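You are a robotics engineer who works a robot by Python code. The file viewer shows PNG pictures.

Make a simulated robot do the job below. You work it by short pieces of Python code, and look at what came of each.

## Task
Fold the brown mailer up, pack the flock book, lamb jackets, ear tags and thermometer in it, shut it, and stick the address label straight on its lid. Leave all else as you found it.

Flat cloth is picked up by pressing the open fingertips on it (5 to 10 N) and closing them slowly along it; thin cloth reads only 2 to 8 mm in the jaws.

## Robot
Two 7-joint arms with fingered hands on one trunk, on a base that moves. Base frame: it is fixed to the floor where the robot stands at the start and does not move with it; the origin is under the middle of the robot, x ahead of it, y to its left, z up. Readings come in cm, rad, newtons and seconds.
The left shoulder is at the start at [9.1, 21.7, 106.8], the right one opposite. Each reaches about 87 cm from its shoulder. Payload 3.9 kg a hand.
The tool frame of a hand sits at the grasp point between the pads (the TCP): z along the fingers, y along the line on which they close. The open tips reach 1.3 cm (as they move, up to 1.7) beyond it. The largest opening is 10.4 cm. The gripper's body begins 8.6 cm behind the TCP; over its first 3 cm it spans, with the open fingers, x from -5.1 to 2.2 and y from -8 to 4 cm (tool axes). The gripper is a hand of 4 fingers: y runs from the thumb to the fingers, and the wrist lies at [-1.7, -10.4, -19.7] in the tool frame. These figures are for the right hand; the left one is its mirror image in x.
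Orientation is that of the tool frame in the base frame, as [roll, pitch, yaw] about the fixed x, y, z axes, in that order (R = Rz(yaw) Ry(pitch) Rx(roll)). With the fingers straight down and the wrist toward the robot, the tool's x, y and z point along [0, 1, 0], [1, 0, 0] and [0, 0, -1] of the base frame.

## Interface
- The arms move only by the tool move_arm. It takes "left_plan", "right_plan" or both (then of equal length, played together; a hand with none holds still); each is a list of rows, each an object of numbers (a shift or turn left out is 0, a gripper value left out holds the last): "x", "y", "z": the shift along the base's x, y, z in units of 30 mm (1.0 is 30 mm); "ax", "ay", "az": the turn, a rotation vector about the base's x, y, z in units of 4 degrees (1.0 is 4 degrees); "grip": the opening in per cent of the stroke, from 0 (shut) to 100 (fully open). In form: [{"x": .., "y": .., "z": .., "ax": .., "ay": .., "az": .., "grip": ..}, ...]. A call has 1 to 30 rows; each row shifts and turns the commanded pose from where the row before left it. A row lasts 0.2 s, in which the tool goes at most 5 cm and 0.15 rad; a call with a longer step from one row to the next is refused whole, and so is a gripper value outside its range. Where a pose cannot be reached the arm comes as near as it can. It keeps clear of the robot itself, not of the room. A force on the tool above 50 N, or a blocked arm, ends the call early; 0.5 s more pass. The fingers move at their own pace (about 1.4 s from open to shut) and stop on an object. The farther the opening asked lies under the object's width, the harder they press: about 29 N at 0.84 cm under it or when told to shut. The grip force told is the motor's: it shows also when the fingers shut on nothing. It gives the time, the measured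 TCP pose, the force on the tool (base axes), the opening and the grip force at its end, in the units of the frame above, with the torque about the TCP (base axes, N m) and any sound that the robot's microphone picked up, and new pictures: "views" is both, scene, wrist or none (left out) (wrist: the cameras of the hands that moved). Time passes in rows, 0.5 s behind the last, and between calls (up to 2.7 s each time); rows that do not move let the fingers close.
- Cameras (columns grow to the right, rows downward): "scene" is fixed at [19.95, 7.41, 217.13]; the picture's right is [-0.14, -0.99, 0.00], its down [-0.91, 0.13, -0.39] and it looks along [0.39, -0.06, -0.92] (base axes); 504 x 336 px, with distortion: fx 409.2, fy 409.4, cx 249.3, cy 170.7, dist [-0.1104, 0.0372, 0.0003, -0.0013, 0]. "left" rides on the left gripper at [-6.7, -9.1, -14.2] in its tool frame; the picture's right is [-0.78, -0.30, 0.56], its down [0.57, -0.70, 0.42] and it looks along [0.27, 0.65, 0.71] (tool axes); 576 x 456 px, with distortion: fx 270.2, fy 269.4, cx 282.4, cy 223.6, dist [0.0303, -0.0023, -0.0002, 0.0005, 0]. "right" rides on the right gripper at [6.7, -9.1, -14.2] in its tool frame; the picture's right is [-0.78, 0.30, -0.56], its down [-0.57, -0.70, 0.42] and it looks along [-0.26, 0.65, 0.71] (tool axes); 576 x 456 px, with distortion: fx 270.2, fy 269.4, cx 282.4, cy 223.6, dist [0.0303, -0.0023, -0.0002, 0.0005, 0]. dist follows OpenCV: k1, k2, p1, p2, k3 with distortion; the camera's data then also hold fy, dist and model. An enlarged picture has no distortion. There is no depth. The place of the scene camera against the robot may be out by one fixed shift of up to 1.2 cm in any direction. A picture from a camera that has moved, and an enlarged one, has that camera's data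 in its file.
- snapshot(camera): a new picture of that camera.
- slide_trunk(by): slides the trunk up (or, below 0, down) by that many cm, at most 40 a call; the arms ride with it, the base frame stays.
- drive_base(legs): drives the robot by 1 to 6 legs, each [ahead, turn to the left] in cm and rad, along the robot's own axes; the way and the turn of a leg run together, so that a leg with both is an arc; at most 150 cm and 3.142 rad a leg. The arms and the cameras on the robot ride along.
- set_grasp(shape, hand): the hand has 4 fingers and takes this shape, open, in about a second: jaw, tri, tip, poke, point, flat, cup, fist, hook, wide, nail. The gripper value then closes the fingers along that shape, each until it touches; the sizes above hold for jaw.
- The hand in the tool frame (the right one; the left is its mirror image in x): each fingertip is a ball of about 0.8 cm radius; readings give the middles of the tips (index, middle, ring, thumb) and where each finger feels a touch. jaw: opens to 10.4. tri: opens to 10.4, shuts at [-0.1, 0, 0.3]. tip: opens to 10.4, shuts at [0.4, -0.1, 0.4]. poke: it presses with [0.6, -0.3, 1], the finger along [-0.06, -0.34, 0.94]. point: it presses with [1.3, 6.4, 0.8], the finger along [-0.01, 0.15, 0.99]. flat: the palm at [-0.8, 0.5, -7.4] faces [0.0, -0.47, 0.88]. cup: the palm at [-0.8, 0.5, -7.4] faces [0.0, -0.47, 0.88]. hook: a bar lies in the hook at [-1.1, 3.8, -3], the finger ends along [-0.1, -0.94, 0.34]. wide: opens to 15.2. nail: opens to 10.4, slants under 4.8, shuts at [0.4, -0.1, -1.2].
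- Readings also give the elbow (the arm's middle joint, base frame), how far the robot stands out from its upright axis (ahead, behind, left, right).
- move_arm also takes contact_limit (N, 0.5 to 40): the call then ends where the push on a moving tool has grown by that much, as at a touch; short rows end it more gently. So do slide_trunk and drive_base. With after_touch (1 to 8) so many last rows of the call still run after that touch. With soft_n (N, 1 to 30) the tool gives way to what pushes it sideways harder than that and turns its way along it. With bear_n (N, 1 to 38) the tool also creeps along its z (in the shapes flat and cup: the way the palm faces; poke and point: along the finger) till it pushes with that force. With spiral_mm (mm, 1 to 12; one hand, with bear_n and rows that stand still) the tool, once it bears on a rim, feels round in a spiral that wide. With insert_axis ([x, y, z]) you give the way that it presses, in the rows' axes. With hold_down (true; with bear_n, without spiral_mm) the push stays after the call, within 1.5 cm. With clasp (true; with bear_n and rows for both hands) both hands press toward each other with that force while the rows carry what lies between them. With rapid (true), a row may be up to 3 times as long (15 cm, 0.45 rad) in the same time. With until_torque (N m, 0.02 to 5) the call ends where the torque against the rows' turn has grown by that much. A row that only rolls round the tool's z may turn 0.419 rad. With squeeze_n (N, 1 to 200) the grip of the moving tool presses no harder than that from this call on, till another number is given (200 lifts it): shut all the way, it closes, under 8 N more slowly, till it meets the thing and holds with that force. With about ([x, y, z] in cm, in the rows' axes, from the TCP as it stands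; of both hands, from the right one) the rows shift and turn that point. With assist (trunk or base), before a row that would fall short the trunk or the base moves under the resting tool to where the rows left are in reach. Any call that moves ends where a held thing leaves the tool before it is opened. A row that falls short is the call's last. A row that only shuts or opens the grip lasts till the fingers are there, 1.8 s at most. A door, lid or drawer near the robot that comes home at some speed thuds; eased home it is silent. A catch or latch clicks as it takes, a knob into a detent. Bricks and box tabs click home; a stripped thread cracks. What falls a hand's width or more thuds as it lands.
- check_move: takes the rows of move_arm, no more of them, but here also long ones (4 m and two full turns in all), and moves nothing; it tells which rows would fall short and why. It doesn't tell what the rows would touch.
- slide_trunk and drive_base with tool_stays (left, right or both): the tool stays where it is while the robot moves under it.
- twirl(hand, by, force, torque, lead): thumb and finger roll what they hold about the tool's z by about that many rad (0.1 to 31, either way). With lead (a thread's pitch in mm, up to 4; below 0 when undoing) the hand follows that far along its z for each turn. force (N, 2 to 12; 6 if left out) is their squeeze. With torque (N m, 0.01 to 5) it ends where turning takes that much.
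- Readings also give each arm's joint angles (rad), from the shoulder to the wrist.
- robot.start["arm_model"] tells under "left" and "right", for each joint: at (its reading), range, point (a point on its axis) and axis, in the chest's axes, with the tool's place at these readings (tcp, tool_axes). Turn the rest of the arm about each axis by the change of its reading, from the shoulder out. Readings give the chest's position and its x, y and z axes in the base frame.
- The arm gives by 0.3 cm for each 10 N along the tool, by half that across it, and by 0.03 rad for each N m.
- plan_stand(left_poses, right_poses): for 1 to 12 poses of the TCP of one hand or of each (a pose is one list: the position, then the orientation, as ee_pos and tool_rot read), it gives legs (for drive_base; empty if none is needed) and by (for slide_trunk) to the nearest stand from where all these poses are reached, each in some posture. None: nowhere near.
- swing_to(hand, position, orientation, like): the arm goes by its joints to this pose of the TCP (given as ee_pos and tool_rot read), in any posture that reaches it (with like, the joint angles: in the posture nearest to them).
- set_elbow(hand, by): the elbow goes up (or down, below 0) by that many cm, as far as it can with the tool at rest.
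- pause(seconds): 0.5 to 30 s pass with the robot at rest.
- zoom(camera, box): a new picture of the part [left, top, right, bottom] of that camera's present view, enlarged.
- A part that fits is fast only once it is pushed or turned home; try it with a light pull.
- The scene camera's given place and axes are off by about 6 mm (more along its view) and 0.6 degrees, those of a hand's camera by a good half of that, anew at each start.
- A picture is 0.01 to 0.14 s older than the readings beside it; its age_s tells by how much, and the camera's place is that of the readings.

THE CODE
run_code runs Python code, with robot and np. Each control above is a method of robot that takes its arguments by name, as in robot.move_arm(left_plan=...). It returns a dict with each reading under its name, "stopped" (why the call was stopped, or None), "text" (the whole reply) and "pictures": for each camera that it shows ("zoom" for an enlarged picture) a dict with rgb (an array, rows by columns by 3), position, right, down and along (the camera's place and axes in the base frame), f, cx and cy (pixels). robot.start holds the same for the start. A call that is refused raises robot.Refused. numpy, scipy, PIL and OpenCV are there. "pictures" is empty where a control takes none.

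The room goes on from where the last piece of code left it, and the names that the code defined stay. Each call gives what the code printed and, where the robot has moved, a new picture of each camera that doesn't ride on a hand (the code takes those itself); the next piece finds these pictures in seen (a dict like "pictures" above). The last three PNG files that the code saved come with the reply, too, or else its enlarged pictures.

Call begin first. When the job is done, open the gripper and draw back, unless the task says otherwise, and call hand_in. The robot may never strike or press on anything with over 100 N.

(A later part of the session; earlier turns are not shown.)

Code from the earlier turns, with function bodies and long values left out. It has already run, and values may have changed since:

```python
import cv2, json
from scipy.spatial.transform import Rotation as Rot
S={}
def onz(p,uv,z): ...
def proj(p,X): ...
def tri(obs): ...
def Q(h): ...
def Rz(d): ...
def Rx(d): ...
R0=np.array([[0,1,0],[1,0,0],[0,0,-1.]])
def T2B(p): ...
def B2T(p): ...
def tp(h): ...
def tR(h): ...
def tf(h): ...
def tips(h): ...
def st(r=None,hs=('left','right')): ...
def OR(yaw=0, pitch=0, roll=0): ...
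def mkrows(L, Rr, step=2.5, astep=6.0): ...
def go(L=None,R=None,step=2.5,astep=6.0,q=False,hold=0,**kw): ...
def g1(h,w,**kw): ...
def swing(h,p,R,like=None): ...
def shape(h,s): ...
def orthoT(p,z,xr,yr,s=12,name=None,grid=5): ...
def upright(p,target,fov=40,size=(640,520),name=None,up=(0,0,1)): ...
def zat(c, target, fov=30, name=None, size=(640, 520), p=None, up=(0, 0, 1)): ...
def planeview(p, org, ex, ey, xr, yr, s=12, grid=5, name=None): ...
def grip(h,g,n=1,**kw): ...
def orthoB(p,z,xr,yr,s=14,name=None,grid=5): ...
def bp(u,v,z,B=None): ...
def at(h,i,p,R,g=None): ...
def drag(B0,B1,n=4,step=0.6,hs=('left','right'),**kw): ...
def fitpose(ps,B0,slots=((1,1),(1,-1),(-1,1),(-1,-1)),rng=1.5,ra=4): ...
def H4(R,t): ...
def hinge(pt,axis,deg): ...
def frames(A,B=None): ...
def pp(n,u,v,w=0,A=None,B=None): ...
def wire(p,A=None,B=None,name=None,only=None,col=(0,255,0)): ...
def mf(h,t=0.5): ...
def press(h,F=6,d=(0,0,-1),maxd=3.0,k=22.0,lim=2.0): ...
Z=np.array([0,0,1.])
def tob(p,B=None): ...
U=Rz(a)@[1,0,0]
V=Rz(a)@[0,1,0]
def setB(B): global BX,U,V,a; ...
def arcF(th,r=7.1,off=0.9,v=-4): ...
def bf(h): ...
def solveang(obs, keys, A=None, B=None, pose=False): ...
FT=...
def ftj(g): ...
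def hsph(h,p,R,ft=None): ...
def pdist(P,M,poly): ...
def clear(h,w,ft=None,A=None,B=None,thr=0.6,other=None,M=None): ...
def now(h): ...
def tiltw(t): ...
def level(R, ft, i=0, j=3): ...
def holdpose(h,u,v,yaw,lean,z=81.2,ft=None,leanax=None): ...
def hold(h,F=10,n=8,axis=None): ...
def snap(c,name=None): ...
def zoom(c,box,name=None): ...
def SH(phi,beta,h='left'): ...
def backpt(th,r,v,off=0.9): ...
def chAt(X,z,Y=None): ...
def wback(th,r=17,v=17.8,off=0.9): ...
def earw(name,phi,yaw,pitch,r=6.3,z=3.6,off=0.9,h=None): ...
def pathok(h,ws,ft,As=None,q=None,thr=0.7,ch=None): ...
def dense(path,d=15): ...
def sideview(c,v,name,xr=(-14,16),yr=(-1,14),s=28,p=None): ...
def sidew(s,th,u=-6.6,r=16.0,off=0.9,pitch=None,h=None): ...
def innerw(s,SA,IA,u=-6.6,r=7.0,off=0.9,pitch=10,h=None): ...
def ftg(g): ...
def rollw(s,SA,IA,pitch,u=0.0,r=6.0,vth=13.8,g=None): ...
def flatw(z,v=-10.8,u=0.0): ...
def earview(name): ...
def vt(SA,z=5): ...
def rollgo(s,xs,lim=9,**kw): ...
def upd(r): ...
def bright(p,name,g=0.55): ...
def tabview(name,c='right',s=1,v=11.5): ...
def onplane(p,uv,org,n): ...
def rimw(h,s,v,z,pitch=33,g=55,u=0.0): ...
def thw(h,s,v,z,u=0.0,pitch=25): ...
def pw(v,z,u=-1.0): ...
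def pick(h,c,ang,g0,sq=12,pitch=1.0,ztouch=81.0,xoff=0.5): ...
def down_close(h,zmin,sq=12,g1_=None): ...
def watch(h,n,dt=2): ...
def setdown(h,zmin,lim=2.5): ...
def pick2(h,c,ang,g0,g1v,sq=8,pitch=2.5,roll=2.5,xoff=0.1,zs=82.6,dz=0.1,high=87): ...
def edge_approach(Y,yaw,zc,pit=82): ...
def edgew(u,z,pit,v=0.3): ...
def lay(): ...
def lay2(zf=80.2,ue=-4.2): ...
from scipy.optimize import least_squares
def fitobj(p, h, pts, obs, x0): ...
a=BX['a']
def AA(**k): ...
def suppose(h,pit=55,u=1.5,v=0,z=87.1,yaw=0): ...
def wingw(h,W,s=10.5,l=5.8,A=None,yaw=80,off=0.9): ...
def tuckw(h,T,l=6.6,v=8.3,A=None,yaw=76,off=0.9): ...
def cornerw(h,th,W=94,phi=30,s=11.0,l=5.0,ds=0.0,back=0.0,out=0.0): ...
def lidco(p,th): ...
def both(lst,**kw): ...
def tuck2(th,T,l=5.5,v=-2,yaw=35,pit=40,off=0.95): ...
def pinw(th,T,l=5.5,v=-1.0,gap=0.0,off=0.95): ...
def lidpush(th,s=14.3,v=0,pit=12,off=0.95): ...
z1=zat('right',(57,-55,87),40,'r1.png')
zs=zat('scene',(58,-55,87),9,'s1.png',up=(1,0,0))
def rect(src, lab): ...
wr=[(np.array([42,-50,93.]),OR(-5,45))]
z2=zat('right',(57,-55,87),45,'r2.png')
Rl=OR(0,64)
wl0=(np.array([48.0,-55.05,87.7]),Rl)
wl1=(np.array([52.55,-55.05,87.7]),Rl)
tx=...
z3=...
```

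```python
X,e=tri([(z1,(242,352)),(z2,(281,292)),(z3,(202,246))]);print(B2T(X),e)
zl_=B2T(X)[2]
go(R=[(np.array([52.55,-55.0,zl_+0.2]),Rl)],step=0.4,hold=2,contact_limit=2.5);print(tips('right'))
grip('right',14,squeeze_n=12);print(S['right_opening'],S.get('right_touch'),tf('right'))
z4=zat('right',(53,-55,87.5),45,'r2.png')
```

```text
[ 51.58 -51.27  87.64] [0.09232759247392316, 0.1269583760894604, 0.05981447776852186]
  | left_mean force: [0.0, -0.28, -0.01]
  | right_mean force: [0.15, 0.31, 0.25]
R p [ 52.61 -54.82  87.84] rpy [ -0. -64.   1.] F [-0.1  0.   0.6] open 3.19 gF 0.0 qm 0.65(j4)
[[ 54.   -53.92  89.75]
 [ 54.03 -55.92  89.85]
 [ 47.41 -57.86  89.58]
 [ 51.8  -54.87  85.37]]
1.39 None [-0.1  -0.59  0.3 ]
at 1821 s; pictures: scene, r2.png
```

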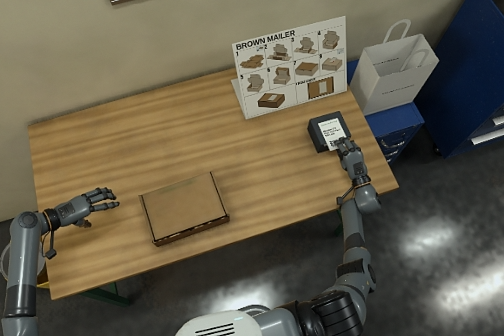

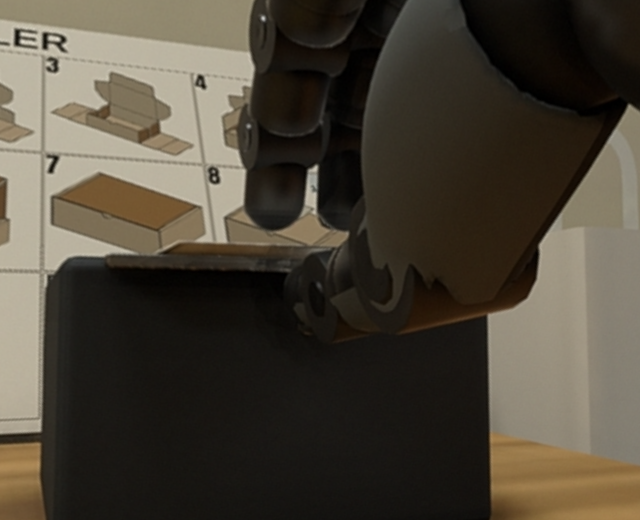

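```python
r=grip('right',0,squeeze_n=12);print(r['stopped'],S['right_opening'],S['right_gripper_force'],S.get('right_touch'),mf('right'),tips('right'),tp('right'))
z4=zat('right',(53,-55,87.5),45,'r2.png')
zs2=zat('scene',(58,-55,87),9,'s1.png',up=(1,0,0))
```

```text
None 0.01 11.7 [[0.71, 0.13, 0.62], [-1.16, 0.23, 0.94], None, [-0.03, -0.36, -0.46]] [ 0.16 -0.28  1.63] [[ 53.2  -54.11  88.22]
 [ 53.23 -55.92  88.34]
 [ 46.73 -57.8   90.14]
 [ 52.49 -54.77  86.94]] [ 52.61 -54.79  87.87]
at 1823 s; pictures: scene, r2.png, s1.png
```

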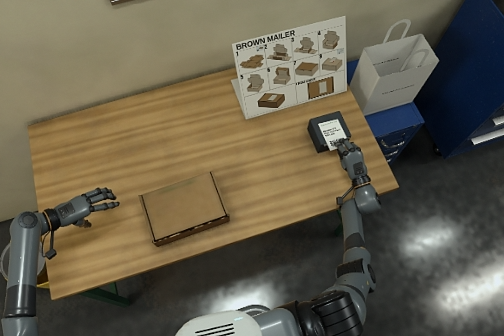

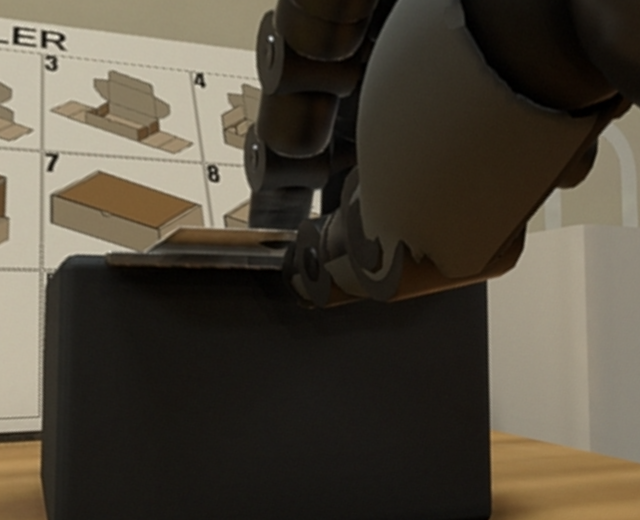

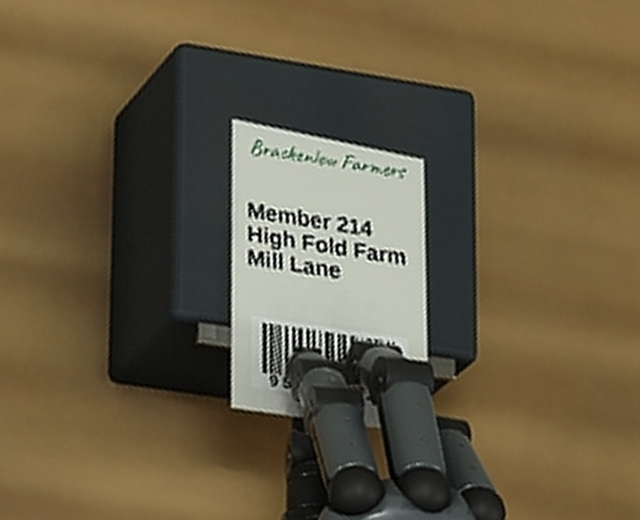

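```python
r=go(R=[(tp('right')+np.array([0.1,0,2.0]),)],step=0.2,hold=2,contact_limit=5);print(S['right_opening'],S.get('right_touch'))
z4=zat('right',(55,-55,88.5),45,'r2.png')
zs2=zat('scene',(58,-55,87),9,'s1.png',up=(1,0,0))
```

```text
| left_mean force: [0.28, -0.05, -0.19]
  | right_mean force: [0.26, 0.28, 0.34]
  | right_touch: [[0.7, 0.11, 0.44], [-1.11, 0.16, 0.39], -, [-0.03, -0.1, 0.09]]
R p [ 52.69 -54.75  89.82] rpy [  0. -64.   0.] F [0.1 0.4 0.4] open 0.01 gF 12.1 qm 0.79(j4)
0.01 [[0.7, 0.11, 0.44], [-1.11, 0.16, 0.39], None, [-0.03, -0.1, 0.09]]
at 1826 s; pictures: scene, r2.png, s1.png
```

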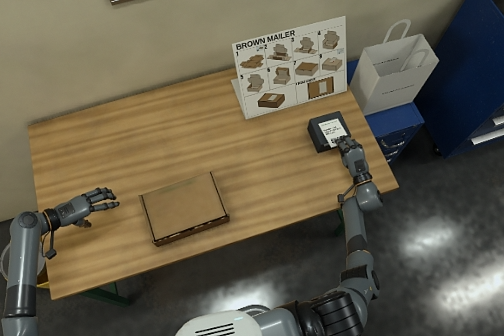

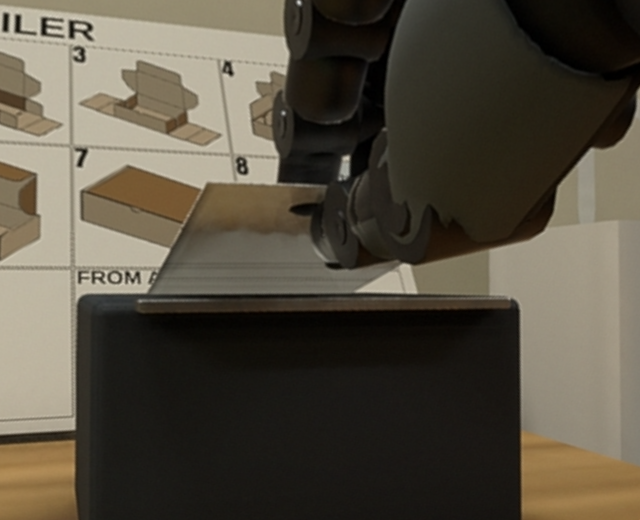

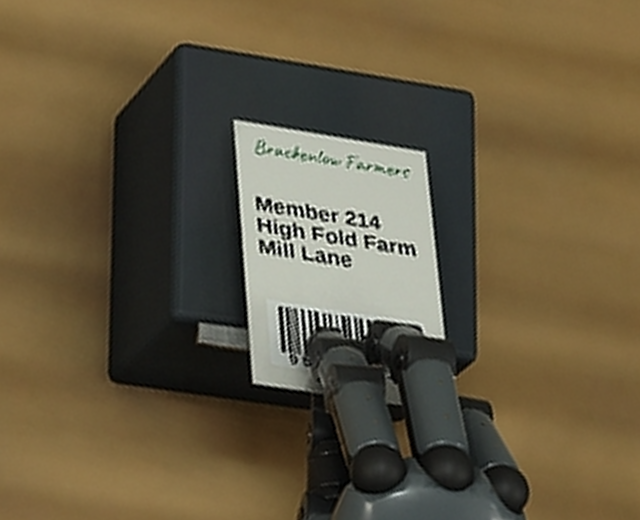

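```python
r=go(R=[(tp('right')+np.array([0.3,0,3.0]),)],step=0.25,hold=2,contact_limit=4,q=True);print(S['right_opening'],S.get('right_touch'),bf('right'))
z4=zat('right',(56,-55,90),50,'r1.png')
r=go(R=[(tp('right')+np.array([0.3,0,3.5]),)],step=0.25,hold=2,contact_limit=4,q=True);print(S['right_opening'],S.get('right_touch'),bf('right'),tp('right'))
z5=zat('right',(56,-55,93),50,'r2.png')
zs2=zat('scene',(58,-55,92),9,'s1.png',up=(1,0,0))
```

```text
0.01 [[0.72, -0.04, 0.28], [-1.12, 0.17, 0.3], None, [-0.02, -0.01, 0.18]] [ 0.2  0.  -0.1]
0.01 [[0.69, 0.02, 0.33], [-1.15, 0.09, 0.31], None, [0.01, -0.01, 0.2]] [-0.4 -0.  -0.1] [ 53.19 -54.9   96.33]
at 1833 s; pictures: scene, r1.png, r2.png, s1.png
```

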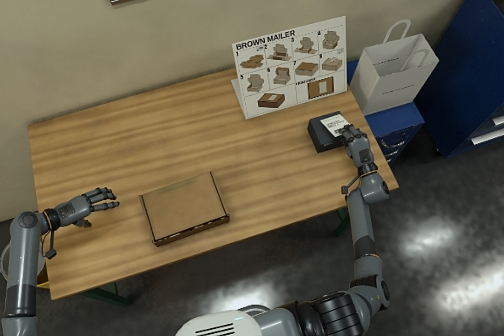

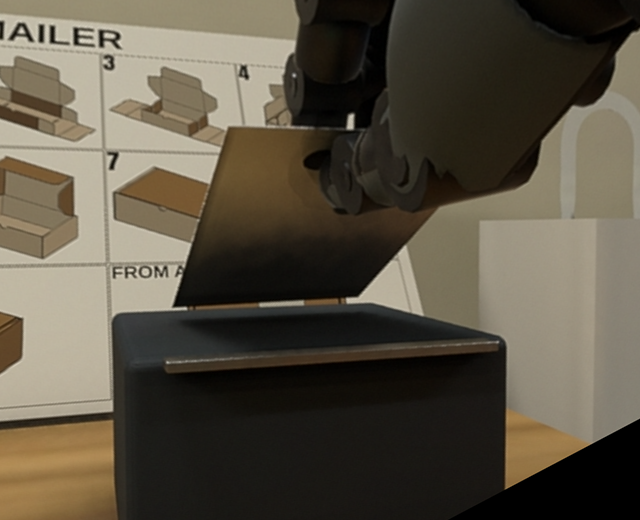

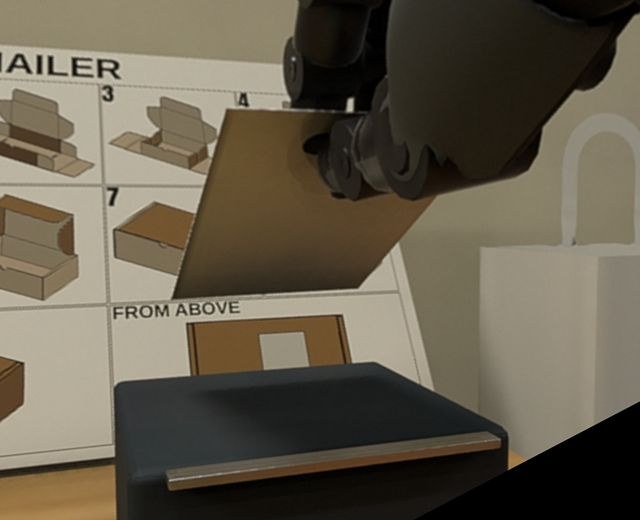

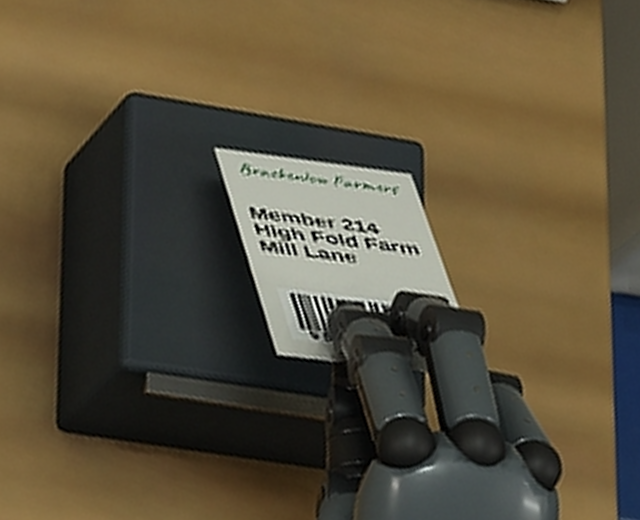

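```python
LW,LL=7.55,11.55
LC={'NL':(LW/2,0,0),'NR':(-LW/2,0,0),'FL':(LW/2,0,LL),'FR':(-LW/2,0,LL)}
def fitlab(obs,x0=np.array([0,0,-1.,0,0,0])):
    p0,R0_=tp('right'),tR('right')
    def f(x):
        Rl_=Rot.from_rotvec(x[3:]).as_matrix()
        return np.concatenate([(proj(p,T2B(p0+R0_@(Rl_@LC[n]+x[:3])))[0]-px)*w for p,n,px,w in obs])
    s=least_squares(f,x0);print(s.x[:3],np.degrees(s.x[3:]),s.fun.round(0));return s.x
xl=fitlab([(z5,'NL',(227,110),1),(z5,'FL',(173,299),1),(z5,'FR',(358,287),1),(zs2,'FL',(214,148),.3),(zs2,'FR',(413,174),.3),(zs2,'NL',(276,355),.3)])
def labc(x): return {n:tp('right')+tR('right')@(Rot.from_rotvec(x[3:]).as_matrix()@LC[n]+x[:3]) for n in LC}
print(labc(xl))
```

```text
[-0.25  0.01 -1.22] [ 2.67  0.05 -1.71] [ 0. -0. -0.  0.  0.  0.  0. -1. -0. -1. -1.  0.]
{'NL': array([ 52.02, -51.39,  96.78]), 'NR': array([ 52.2 , -58.93,  96.96]), 'FL': array([ 62.15, -51.29,  91.22]), 'FR': array([ 62.32, -58.83,  91.41])}
at 1833 s; pictures: none, as the robot has not moved
```

```python
def labw(tilt,zf,u=5.78,v=-2.0,x=None,yaw=None):
    x=xl if x is None else x;Rl_=Rot.from_rotvec(x[3:]).as_matrix()
    Rw=OR(a if yaw is None else yaw,90-tilt);R=Rw@Rl_.T;far=Rl_@[0,0,LL]+x[:3]
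    return (bp(u,v,zf)-R@far,R,None)
w=labw(24,88.5);print(tob(w[0]),Rot.from_matrix(w[1]@R0.T).as_euler('xyz',degrees=True),clear('right',w,None,thr=2))
wr=[(np.array([49,-35,98.]),OR(0,64)),labw(26,92),w]
pathok('right',wr,None,thr=2)
print(robot.check_move(right_plan=mkrows(None,wr,3,8)['right'])['text'].split('\n')[0])
zs=zat('scene',bp(0,0,88.5),14,up=(1,0,0),size=(900,700),name='s1.png')
```

```text
[-3.64 -1.75 92.76] [  4.27 -68.6   -3.49] {('F', 'thp'): 1.7, ('F', 'th'): 1.9, ('LID', 'thp'): 2.0, ('TK', 'thp'): 2.0}
0 {('hand', 'cam', 'f0'): 49.1} e 0.0 m 0.63 j2
1 {('hand', 'f0', 'f0'): 18.9} e 0.0 m 0.59 j4
2 {('F', 'thp'): 1.7, ('F', 'th'): 1.9, ('LID', 'thp'): 2.0, ('TK', 'thp'): 2.0, ('hand', 'f0', 'f0'): 19.6} e 0.0 m 0.61 j2
every row is in reach
at 1833 s; pictures: scene, s1.png
```

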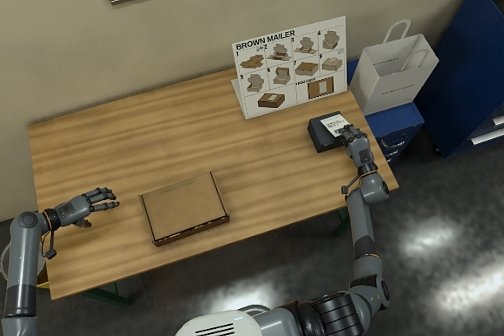

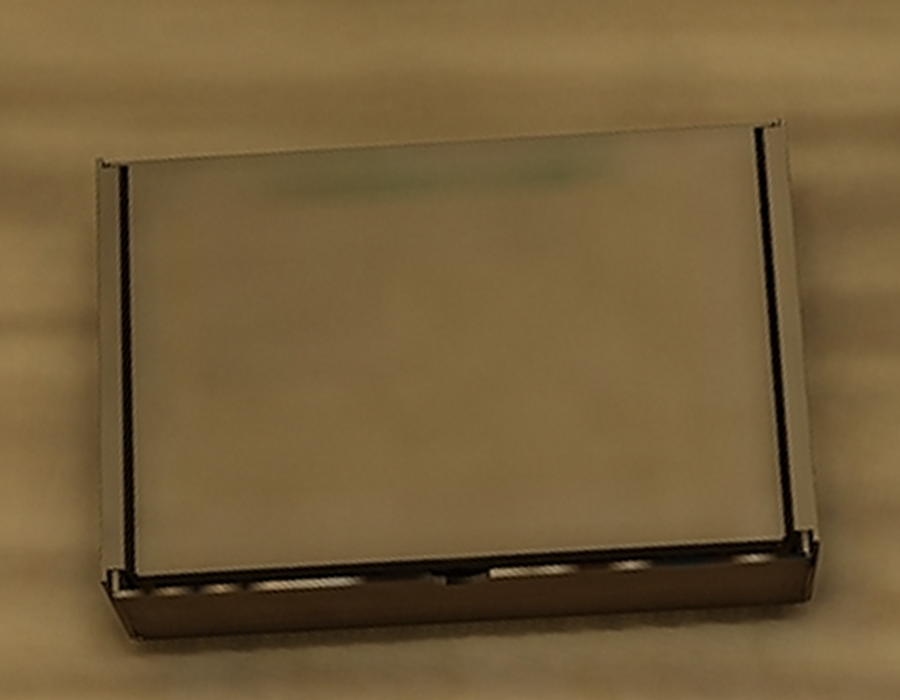

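```python
def lidfit(p,px,z=88.4):
    P=np.array([B2T(onz(p,q,z)) for q in px]);c=P.mean(0);d=(P[0]-P[1])+(P[3]-P[2]);e=(P[0]-P[3])+(P[1]-P[2])
    print('centre',c,'ang',round(np.degrees(np.arctan2(-d[0],d[1])),2),round(np.degrees(np.arctan2(e[1],e[0])),2),'size',np.linalg.norm(d)/2,np.linalg.norm(e)/2);return P
Ps=lidfit(zs,[(129,165),(754,127),(786,537),(135,573)])
go(R=[wr[0],labw(25,91.0)],step=1.2,astep=3,hold=2);print(S['right_opening'],S.get('right_touch'))
shape('left','point')
tL=np.array(FT['point'][0])*[-1,1,1]
def lfw(u,v,z,yaw=-75,pit=25): return at('left',tL,bp(u,v,z),OR(a+yaw,pit))
wl=[lfw(4.5,8,96)];pathok('left',wl+[lfw(4.5,-2,90)],'point',thr=2)
go(L=wl,step=1.5,astep=4,hold=2,q=True)
pl=snap('left','l0.png');pr=snap('right','r0.png')
zs=zat('scene',bp(0,0,88.5),14,up=(1,0,0),size=(900,700),name='s1.png')
```

```text
centre [48.1   2.08 88.4 ] ang 2.32 2.49 size 23.58998011846569 16.100319838821193
  | left_mean force: [-0.14, -0.33, 0.32]
  | right_mean force: [0.05, 0.54, -0.19]
  | right_touch: [[0.71, 0.0, 0.25], [-1.08, 0.09, 0.31], -, [-0.07, -0.11, 0.29]]
R p [44.32  0.27 95.22] rpy [  4. -68.  -3.] F [ 1.  -0.3 -0.1] open 0.0 gF 12.2 qm 0.60(j2)
0.0 [[0.71, 0.0, 0.25], [-1.08, 0.09, 0.31], None, [-0.07, -0.11, 0.29]]
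0 {('hand', 'f0', 'f0'): 10.1} e 0.0 m 0.83 j6
1 {('LID', 'f0'): 0.7, ('LID', 'f1'): 1.9, ('LID', 'f2p'): 1.9, ('LID', 'f2'): 1.9, ('LID', 'thp'): 0.7, ('LID', 'th'): 0.9, ('hand', 'f0p', 'f0'): 5.6} e 0.0 m 0.88 j2
at 1849 s; pictures: scene, l0.png, r0.png, s1.png
```

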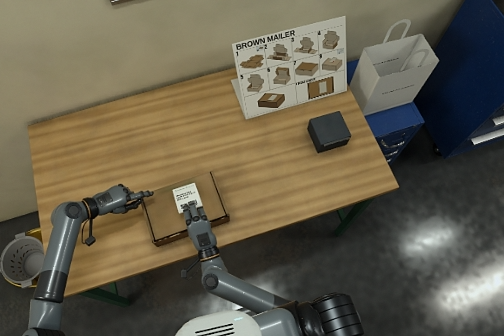

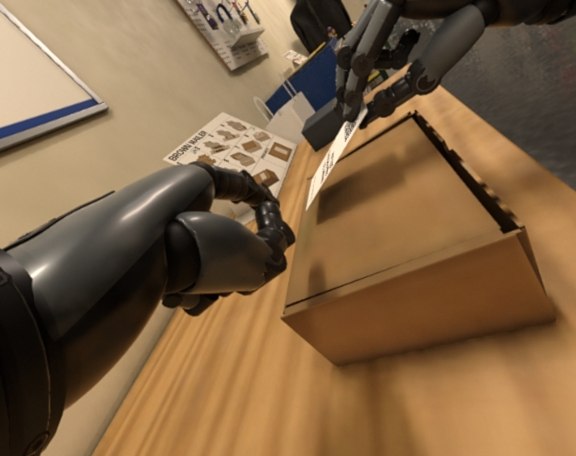

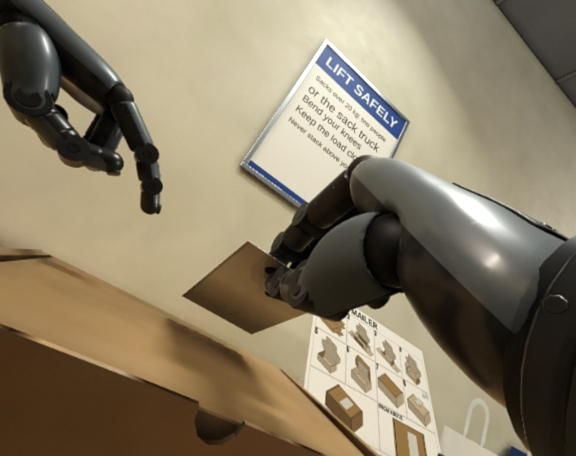

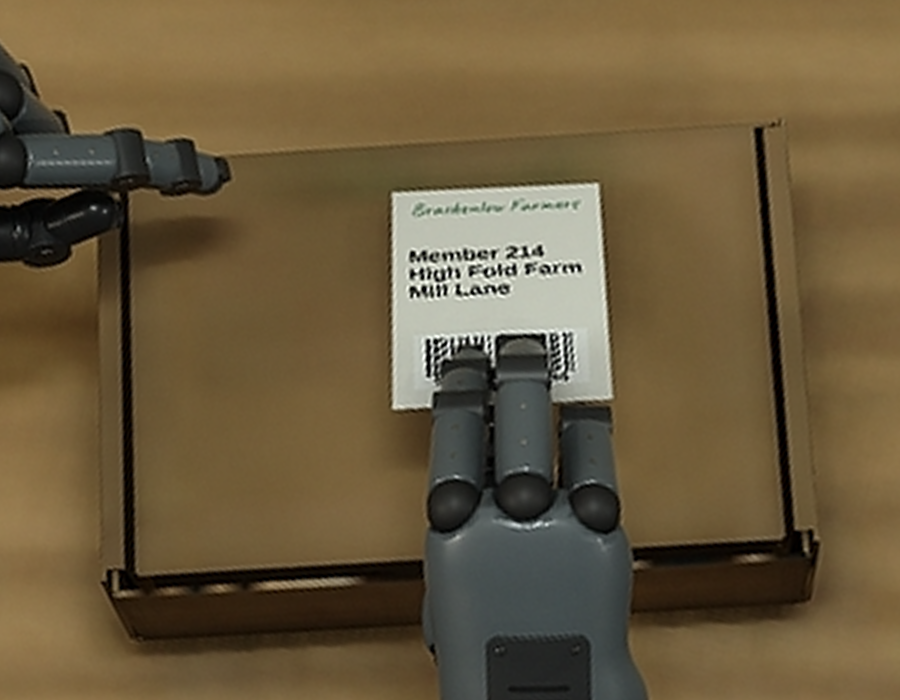

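```python
zr=zoom('right',[160,215,330,350],'r1.png')
zl=zoom('left',[265,85,425,235],'l1.png')
print(zr['rgb'].shape,zl['rgb'].shape)
```

```text
(454, 576, 3) (454, 576, 3)
at 1849 s; pictures: r1.png, l1.png
```

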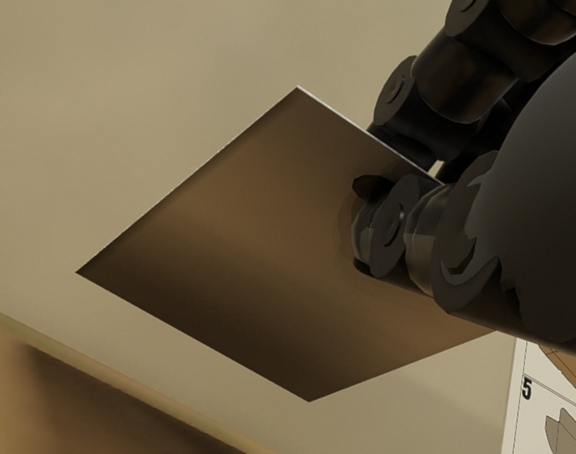

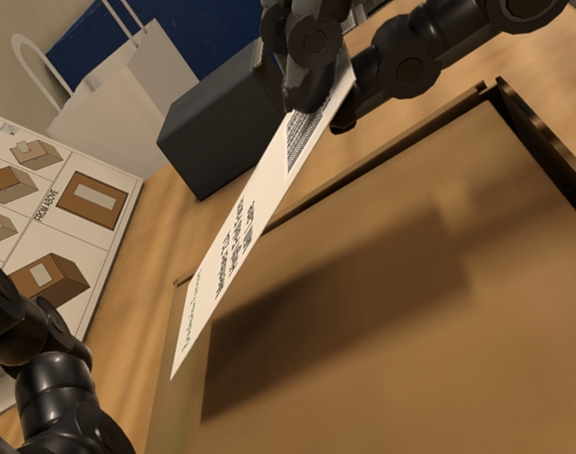

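```python
C={}
for n,o in dict(NL=[(zr,(297,87)),(zl,(357,80)),(zs,(393,409))],FL=[(zr,(76,272)),(zl,(170,380)),(zs,(391,192))],FR=[(zr,(309,402)),(zl,(187,284)),(zs,(599,183))]).items():
    X,e=tri(o);C[n]=B2T(X);print(n,tob(C[n]),np.round(e,2))
x2=fitlab([(zr,'NL',(297,87),1),(zr,'FL',(76,272),1),(zr,'FR',(309,402),1),(zs,'FL',(391,192),.5),(zs,'FR',(599,183),.5),(zs,'NL',(393,409),.5),(zs,'NR',(613,399),.5)])
print({n:tob(p) for n,p in labc(x2).items()})
print('lid',[tob(p) for p in Ps])
print('scene lab',[tob(B2T(onz(zs,q,z))) for q,z in (((391,192),C['FL'][2]),((599,183),C['FR'][2]),((613,399),C['NL'][2]),((393,409),C['NL'][2]))])
```

```text
NL [-4.5   1.65 95.65] [0.14 0.25 0.21]
FL [ 5.66  1.88 90.61] [0.15 0.15 0.14]
FR [ 5.74 -5.75 90.49] [0.12 0.19 0.15]
[-0.43  0.02 -1.23] [ 3.73  0.7  -1.06] [ 0. -0. -1.  0. -0. -0.  2. -1.  1. -1.  0.  1. -1.  1.]
{'NL': array([-4.79,  1.65, 95.73]), 'NR': array([-4.76, -5.9 , 95.64]), 'FL': array([ 5.58,  1.76, 90.65]), 'FR': array([ 5.62, -5.79, 90.56])}
lid [array([ 7.99, 11.99, 88.4 ]), array([  8.47, -11.6 ,  88.4 ]), array([ -7.64, -11.96,  88.4 ]), array([-8.09, 11.62, 88.4 ])]
scene lab [array([ 5.52,  1.94, 90.61]), array([ 5.58, -5.72, 90.49]), array([-4.67, -5.95, 95.65]), array([-4.72,  1.66, 95.65])]
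at 1849 s; pictures: none, as the robot has not moved
```

```python
Fm=(C['FL']+C['FR'])/2;ftool=tR('right').T@(Fm-tp('right'))
dR=Rz(0.6)@Rot.from_rotvec(-V*np.radians(2.5)).as_matrix()@Rot.from_rotvec(-U*np.radians(0.6)).as_matrix()
Rn=dR@tR('right');tgt=Fm+U*0.22+Z*(88.8-Fm[2])
w=(tgt-Rn@ftool,Rn);print(tob(w[0]),clear('right',w,None,thr=2))
go(R=w,step=0.25,astep=1,hold=3,q=True);print(tob(tp('right')),bf('right'))
zl=zoom('left',[255,100,435,260],'l1.png')
zs=zat('scene',bp(0,0,88.5),14,up=(1,0,0),size=(900,700),name='s1.png')
zr=zoom('right',[160,215,330,350],'r1.png')
```

```text
[-3.62 -1.75 93.05] {('F', 'thp'): 1.9}
[-3.8  -1.87 93.15] [-0.  -0.1  0.1]
at 1851 s; pictures: scene, l1.png, s1.png, r1.png
```

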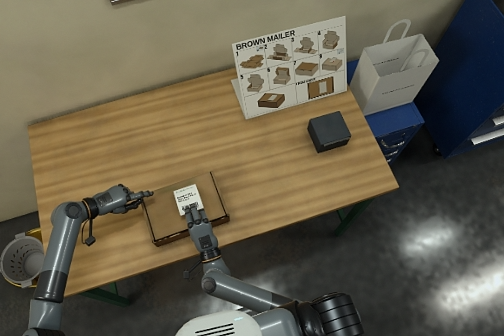

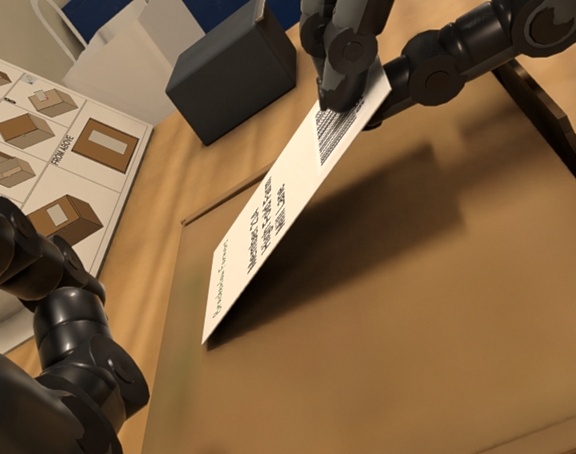

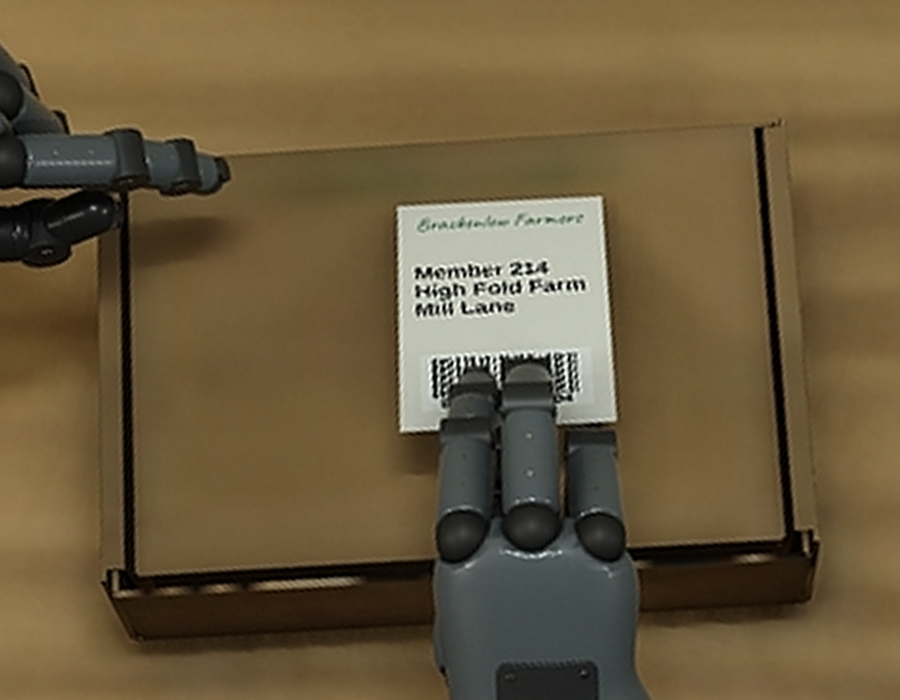

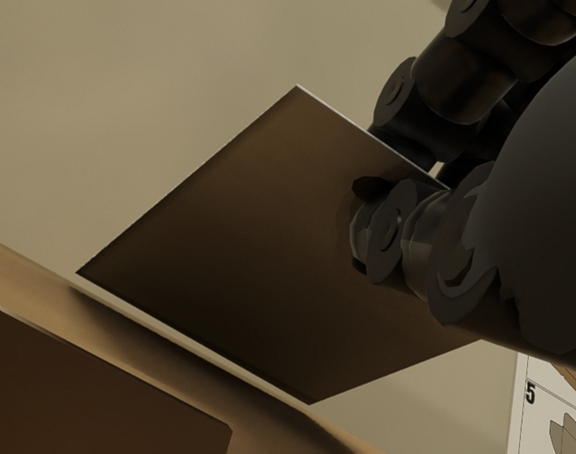

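```python
Hl=cv2.getPerspectiveTransform(np.float32([(129,165),(754,127),(786,537),(135,573)]),np.float32([(8.05,11.8),(8.05,-11.8),(-8.05,-11.8),(-8.05,11.8)]))
def onlid(px): return cv2.perspectiveTransform(np.float32([px]),Hl)[0]
from scipy.ndimage import map_coordinates
def edgefit(p,a_,b_,w=6,n=40,sgn=1):
    g=np.asarray(p['rgb']).astype(float)[:,:,2];a_=np.array(a_,float);b_=np.array(b_,float);t=(b_-a_)/np.linalg.norm(b_-a_);nn=np.array([-t[1],t[0]]);ss=np.arange(-w,w+.01,.25);P=[]
    for k in np.linspace(.06,.94,n):
        c=a_+(b_-a_)*k;pr_=np.mean([map_coordinates(g,[(c+t*j)[1]+nn[1]*ss,(c+t*j)[0]+nn[0]*ss],order=1) for j in(-2,-1,0,1,2)],0);d=np.abs(np.gradient(pr_));i=d.argmax();m=slice(max(0,i-5),i+6);P.append(c+nn*(ss[m]@d[m]/d[m].sum()))
    P=np.array(P);c=P.mean(0);u_=np.linalg.svd(P-c)[2][0];u_*=np.sign(u_@t);return [c+u_*((a_-c)@u_),c+u_*((b_-c)@u_)]
e=onlid(edgefit(zs,(397,206),(602,195.5)));print('far edge',e,np.degrees(np.arctan2(e[1][0]-e[0][0],e[0][1]-e[1][1])))
e=onlid(edgefit(zs,(135,573),(786,537),w=4));print('lid front',e,np.degrees(np.arctan2(e[1][0]-e[0][0],e[0][1]-e[1][1])))
e=onlid(edgefit(zs,(129,165),(754,127),w=4));print('lid back',e,np.degrees(np.arctan2(e[1][0]-e[0][0],e[0][1]-e[1][1])))
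X,er=tri([(zr,(76,272)),(zl,(203,345)),(zs,(397,206))]);print(tob(B2T(X)),er)
X,er=tri([(zr,(309,404)),(zs,(602,195.5))]);print(tob(B2T(X)),er)
```

```text
far edge [[ 5.73  1.72]
 [ 5.63 -5.96]] -0.7330632
lid front [[ -8.14  11.8 ]
 [ -8.08 -11.8 ]] 0.15904066
lid back [[  8.13  11.8 ]
 [  8.17 -11.8 ]] 0.086784504
[ 5.76  1.87 88.9 ] [0.06642251455824692, 0.10965592815864486, 0.10173456839840658]
[ 5.77 -5.75 88.88] [0.06669149574633994, 0.06669149574633963]
at 1851 s; pictures: none, as the robot has not moved
```

```python
Fm=tp('right')+tR('right')@ftool;Rn=Rz(0.8)@tR('right');tgt=Fm+U*0.15+V*0.1-Z*0.15
go(R=(tgt-Rn@ftool,Rn),step=0.15,astep=0.5,hold=3,q=True);print(tob(tp('right')),bf('right'))
zs=zat('scene',bp(0,0,88.5),14,up=(1,0,0),size=(900,700),name='s1.png')
e=onlid(edgefit(zs,(395,204),(600,192)));print('far edge',e,np.degrees(np.arctan2(e[1][0]-e[0][0],e[0][1]-e[1][1])))
for pit in (10,18):
    w=lfw(4.4,-1.9,89.5,yaw=-80,pit=pit);print(clear('left',w,'point',thr=2.5,other=now('right')))
```

```text
[-3.62 -1.77 93.01] [ 0.3  0.  -0.2]
far edge [[ 5.75  1.79]
 [ 5.76 -5.89]] 0.09150355
{('LID', 'f0'): 0.2, ('LID', 'thp'): 2.5, ('LID', 'th'): 2.1, ('hand', 'th', 'f0'): 5.3}
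{('B', 'f2p'): 2.0, ('B', 'f2'): 2.0, ('LID', 'f0'): 0.2, ('LID', 'f1p'): 2.2, ('LID', 'f1'): 2.2, ('LID', 'f2p'): 2.0, ('LID', 'f2'): 2.0, ('LID', 'thp'): 1.3, ('LID', 'th'): 1.5, ('hand', 'th', 'f0'): 5.5}
at 1852 s; pictures: scene, s1.png
```

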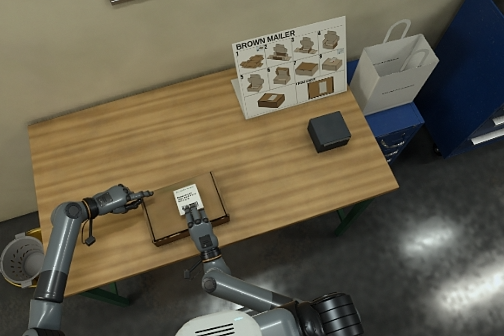

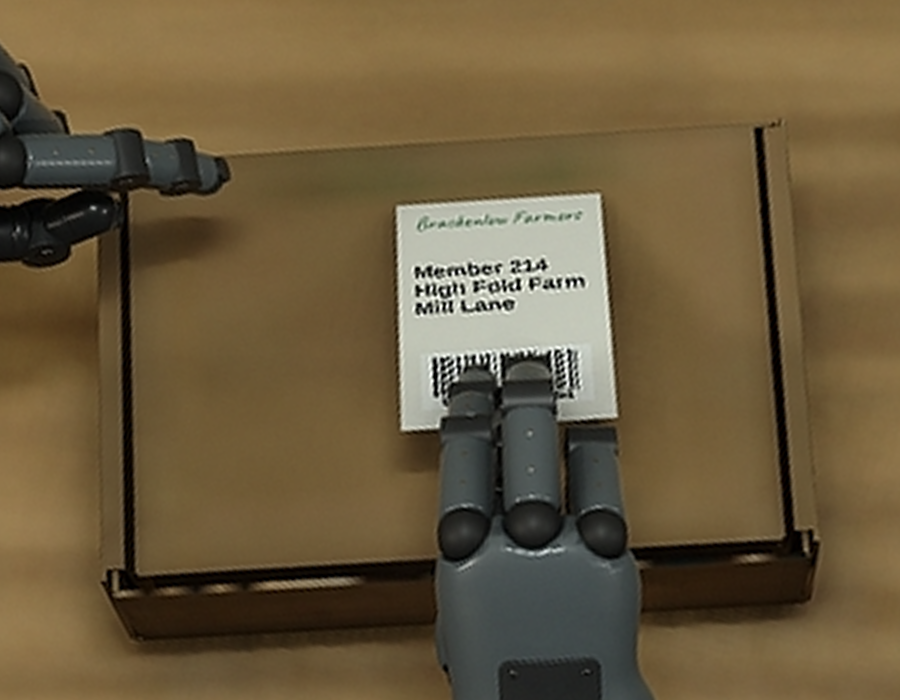

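```python
go(R=[(tp('right')-Z*0.55,)],step=0.1,hold=2,q=True);print(tob(tp('right')),bf('right'))
go(L=[lfw(5.2,-1.0,94,yaw=-80,pit=12),lfw(4.95,-1.9,90.6,yaw=-80,pit=12)],step=1,astep=3,hold=2,q=True);print(tob(tips('left')[0]))
zl=snap('left','l0.png')
setdown('left',tp('left')[2]-2.0,lim=3.0);print(tob(tips('left')[0]))
hold('left',4,6,(0,0,-1));print(tob(tips('left')[0]))
zl=snap('left','l1.png')
zs=zat('scene',bp(0,0,88.5),14,up=(1,0,0),size=(900,700),name='s1.png')
zr=zoom('right',[160,215,330,350],'r1.png')
```

```text
[-3.48 -1.69 92.44] [ 0. -0. -0.]
[ 4.82 -1.66 90.23]
down [52.86  6.93 88.3 ] [0.54 0.21 1.9 ] stopped in row 6 (left hand): the force on the tool changed by as much as was asked; the commanded pose now lies on the row's line, as far along as the tool got
[ 4.85 -1.54 89.59]
  | left_mean force: [0.74, 0.21, 3.01]
  | left_touch: [[-1.42, 6.28, 0.44], -, -, -]
  | right_mean force: [-0.31, 0.44, -0.32]
  | right_touch: [[0.7, -0.02, 0.31], [-1.07, -0.01, 0.26], -, [0.02, -0.11, 0.22]]
L p [52.81  6.89 88.3 ] rpy [  0. -13. -79.] F [ 1.8 -0.5  2.9] open 9.58 gF 0.0 qm 1.08(j2)
[ 4.76 -1.57 89.82]
at 1860 s; pictures: scene, l1.png, s1.png, r1.png
```

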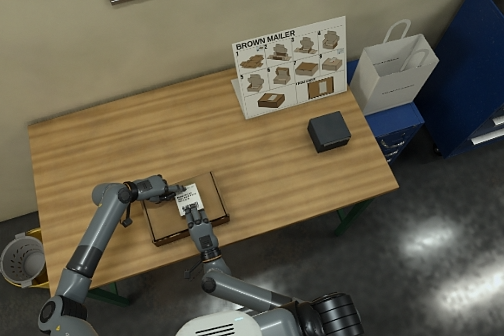

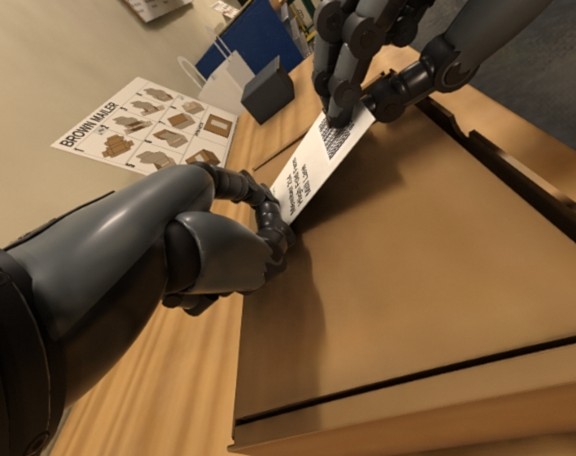

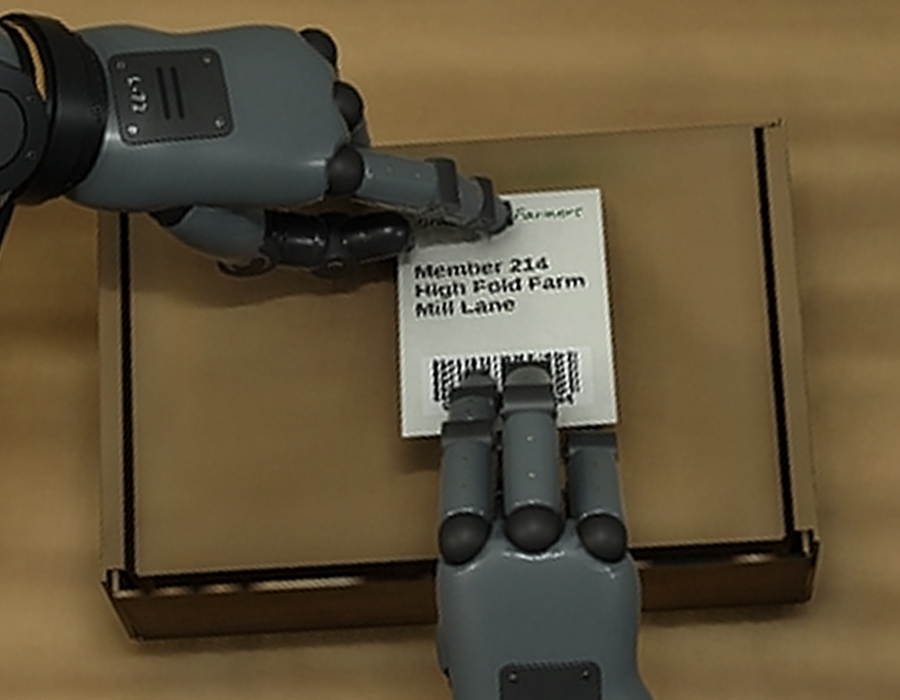

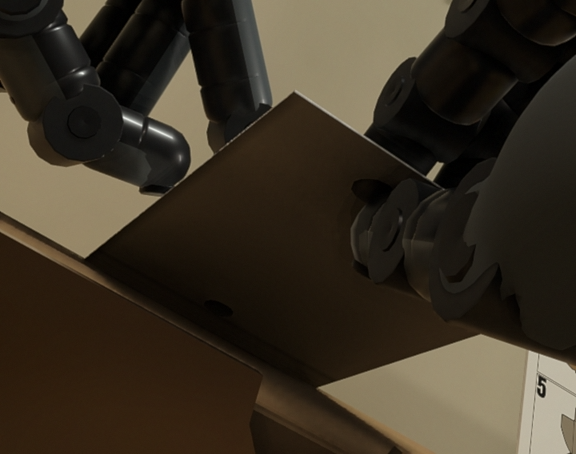

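```python
upd(robot.move_arm(right_plan=[{'grip':float(g)} for g in(5,5,10,10,15,15,20,20,24,24)]+[{'x':0.}]*4))
print([tob(t) for t in tips('right')],S.get('right_touch'),bf('right'),bf('left'),tob(tips('left')[0]))
print(clear('right',(tp('right'),tR('right')),None,thr=2))
zl=snap('left','l1.png')
zs=zat('scene',bp(0,0,88.5),14,up=(1,0,0),size=(900,700),name='s1.png')
zr=zoom('right',[160,215,330,350],'r1.png')
```

```text
[array([-2.46, -0.8 , 94.29]), array([-2.44, -2.89, 94.19]), array([-8.84, -4.76, 93.54]), array([-3.96, -1.64, 90.35])] [None, None, None, [0.02, -1.31, 0.2]] [-0.3  0.1 -0.4] [ 0.4 -0.5  3.4] [ 4.95 -1.71 89.48]
{('F', 'thp'): 0.3, ('F', 'th'): 0.5, ('LID', 'thp'): 0.8, ('LID', 'th'): 0.8, ('TK', 'thp'): 0.8, ('TK', 'th'): 0.8}
at 1865 s; pictures: scene, l1.png, s1.png, r1.png
```

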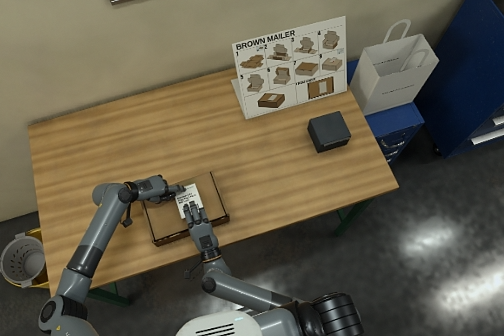

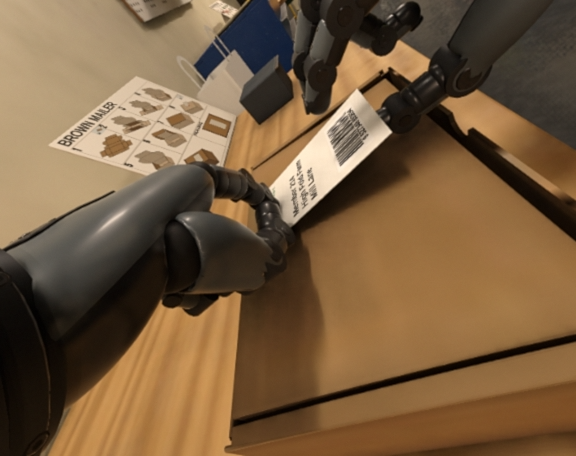

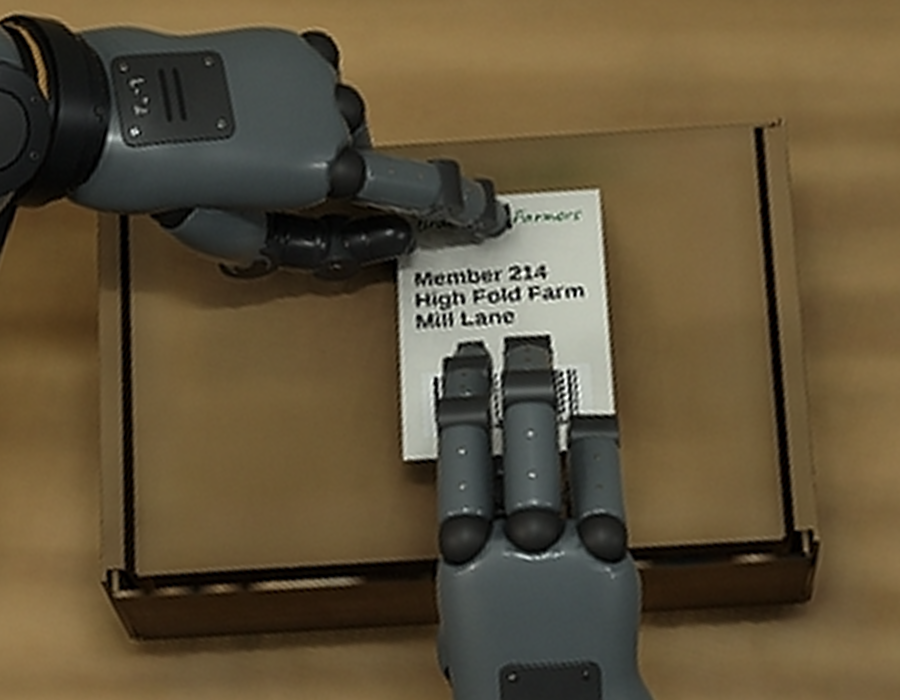

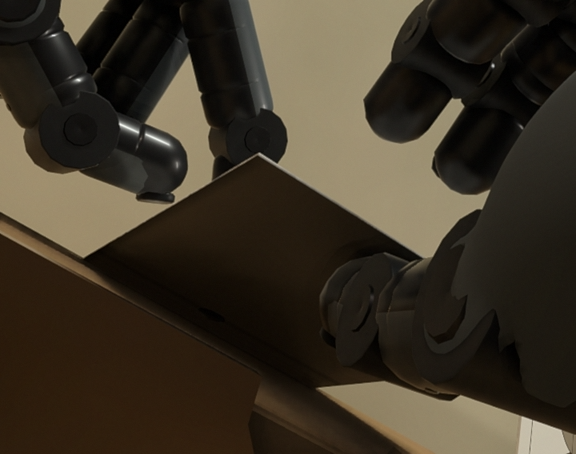

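```python
t=np.array(S['right_fingertips'][3]);R1=tR('right');v0=tob(tips('right')[3])[1]
ws=[at('right',t,bp(u_,v0,z_),Rot.from_rotvec(V*np.radians(dp)).as_matrix()@R1) for u_,z_,dp in((-4.8,90.2,3),(-5.7,89.95,7),(-6.6,89.85,10),(-7.6,89.9,12))]
print([clear('right',w,None,thr=1) for w in ws])
go(R=ws,step=0.1,astep=0.5,hold=3,q=True);print(tob(tips('right')[3]),S.get('right_touch'),bf('right'),bf('left'),tob(tips('left')[0]))
zl=snap('left','l1.png')
zs=zat('scene',bp(0,0,88.5),14,up=(1,0,0),size=(900,700),name='s1.png')
```

```text
[{('F', 'thp'): 0.9, ('F', 'th'): 0.7, ('LID', 'th'): 0.9, ('TK', 'th'): 0.9}, {('F', 'th'): 0.7, ('LID', 'th'): 0.8, ('TK', 'th'): 0.8}, {('F', 'th'): 0.6, ('LID', 'th'): 0.7, ('TK', 'th'): 0.8}, {('F', 'th'): 0.7, ('LID', 'th'): 0.7, ('TK', 'th'): 0.7}]
[-7.7  -1.84 89.7 ] None [-0.   0.1 -0.2] [ 0.1 -0.   3.9] [ 4.77 -1.5  89.03]
at 1873 s; pictures: scene, l1.png, s1.png
```

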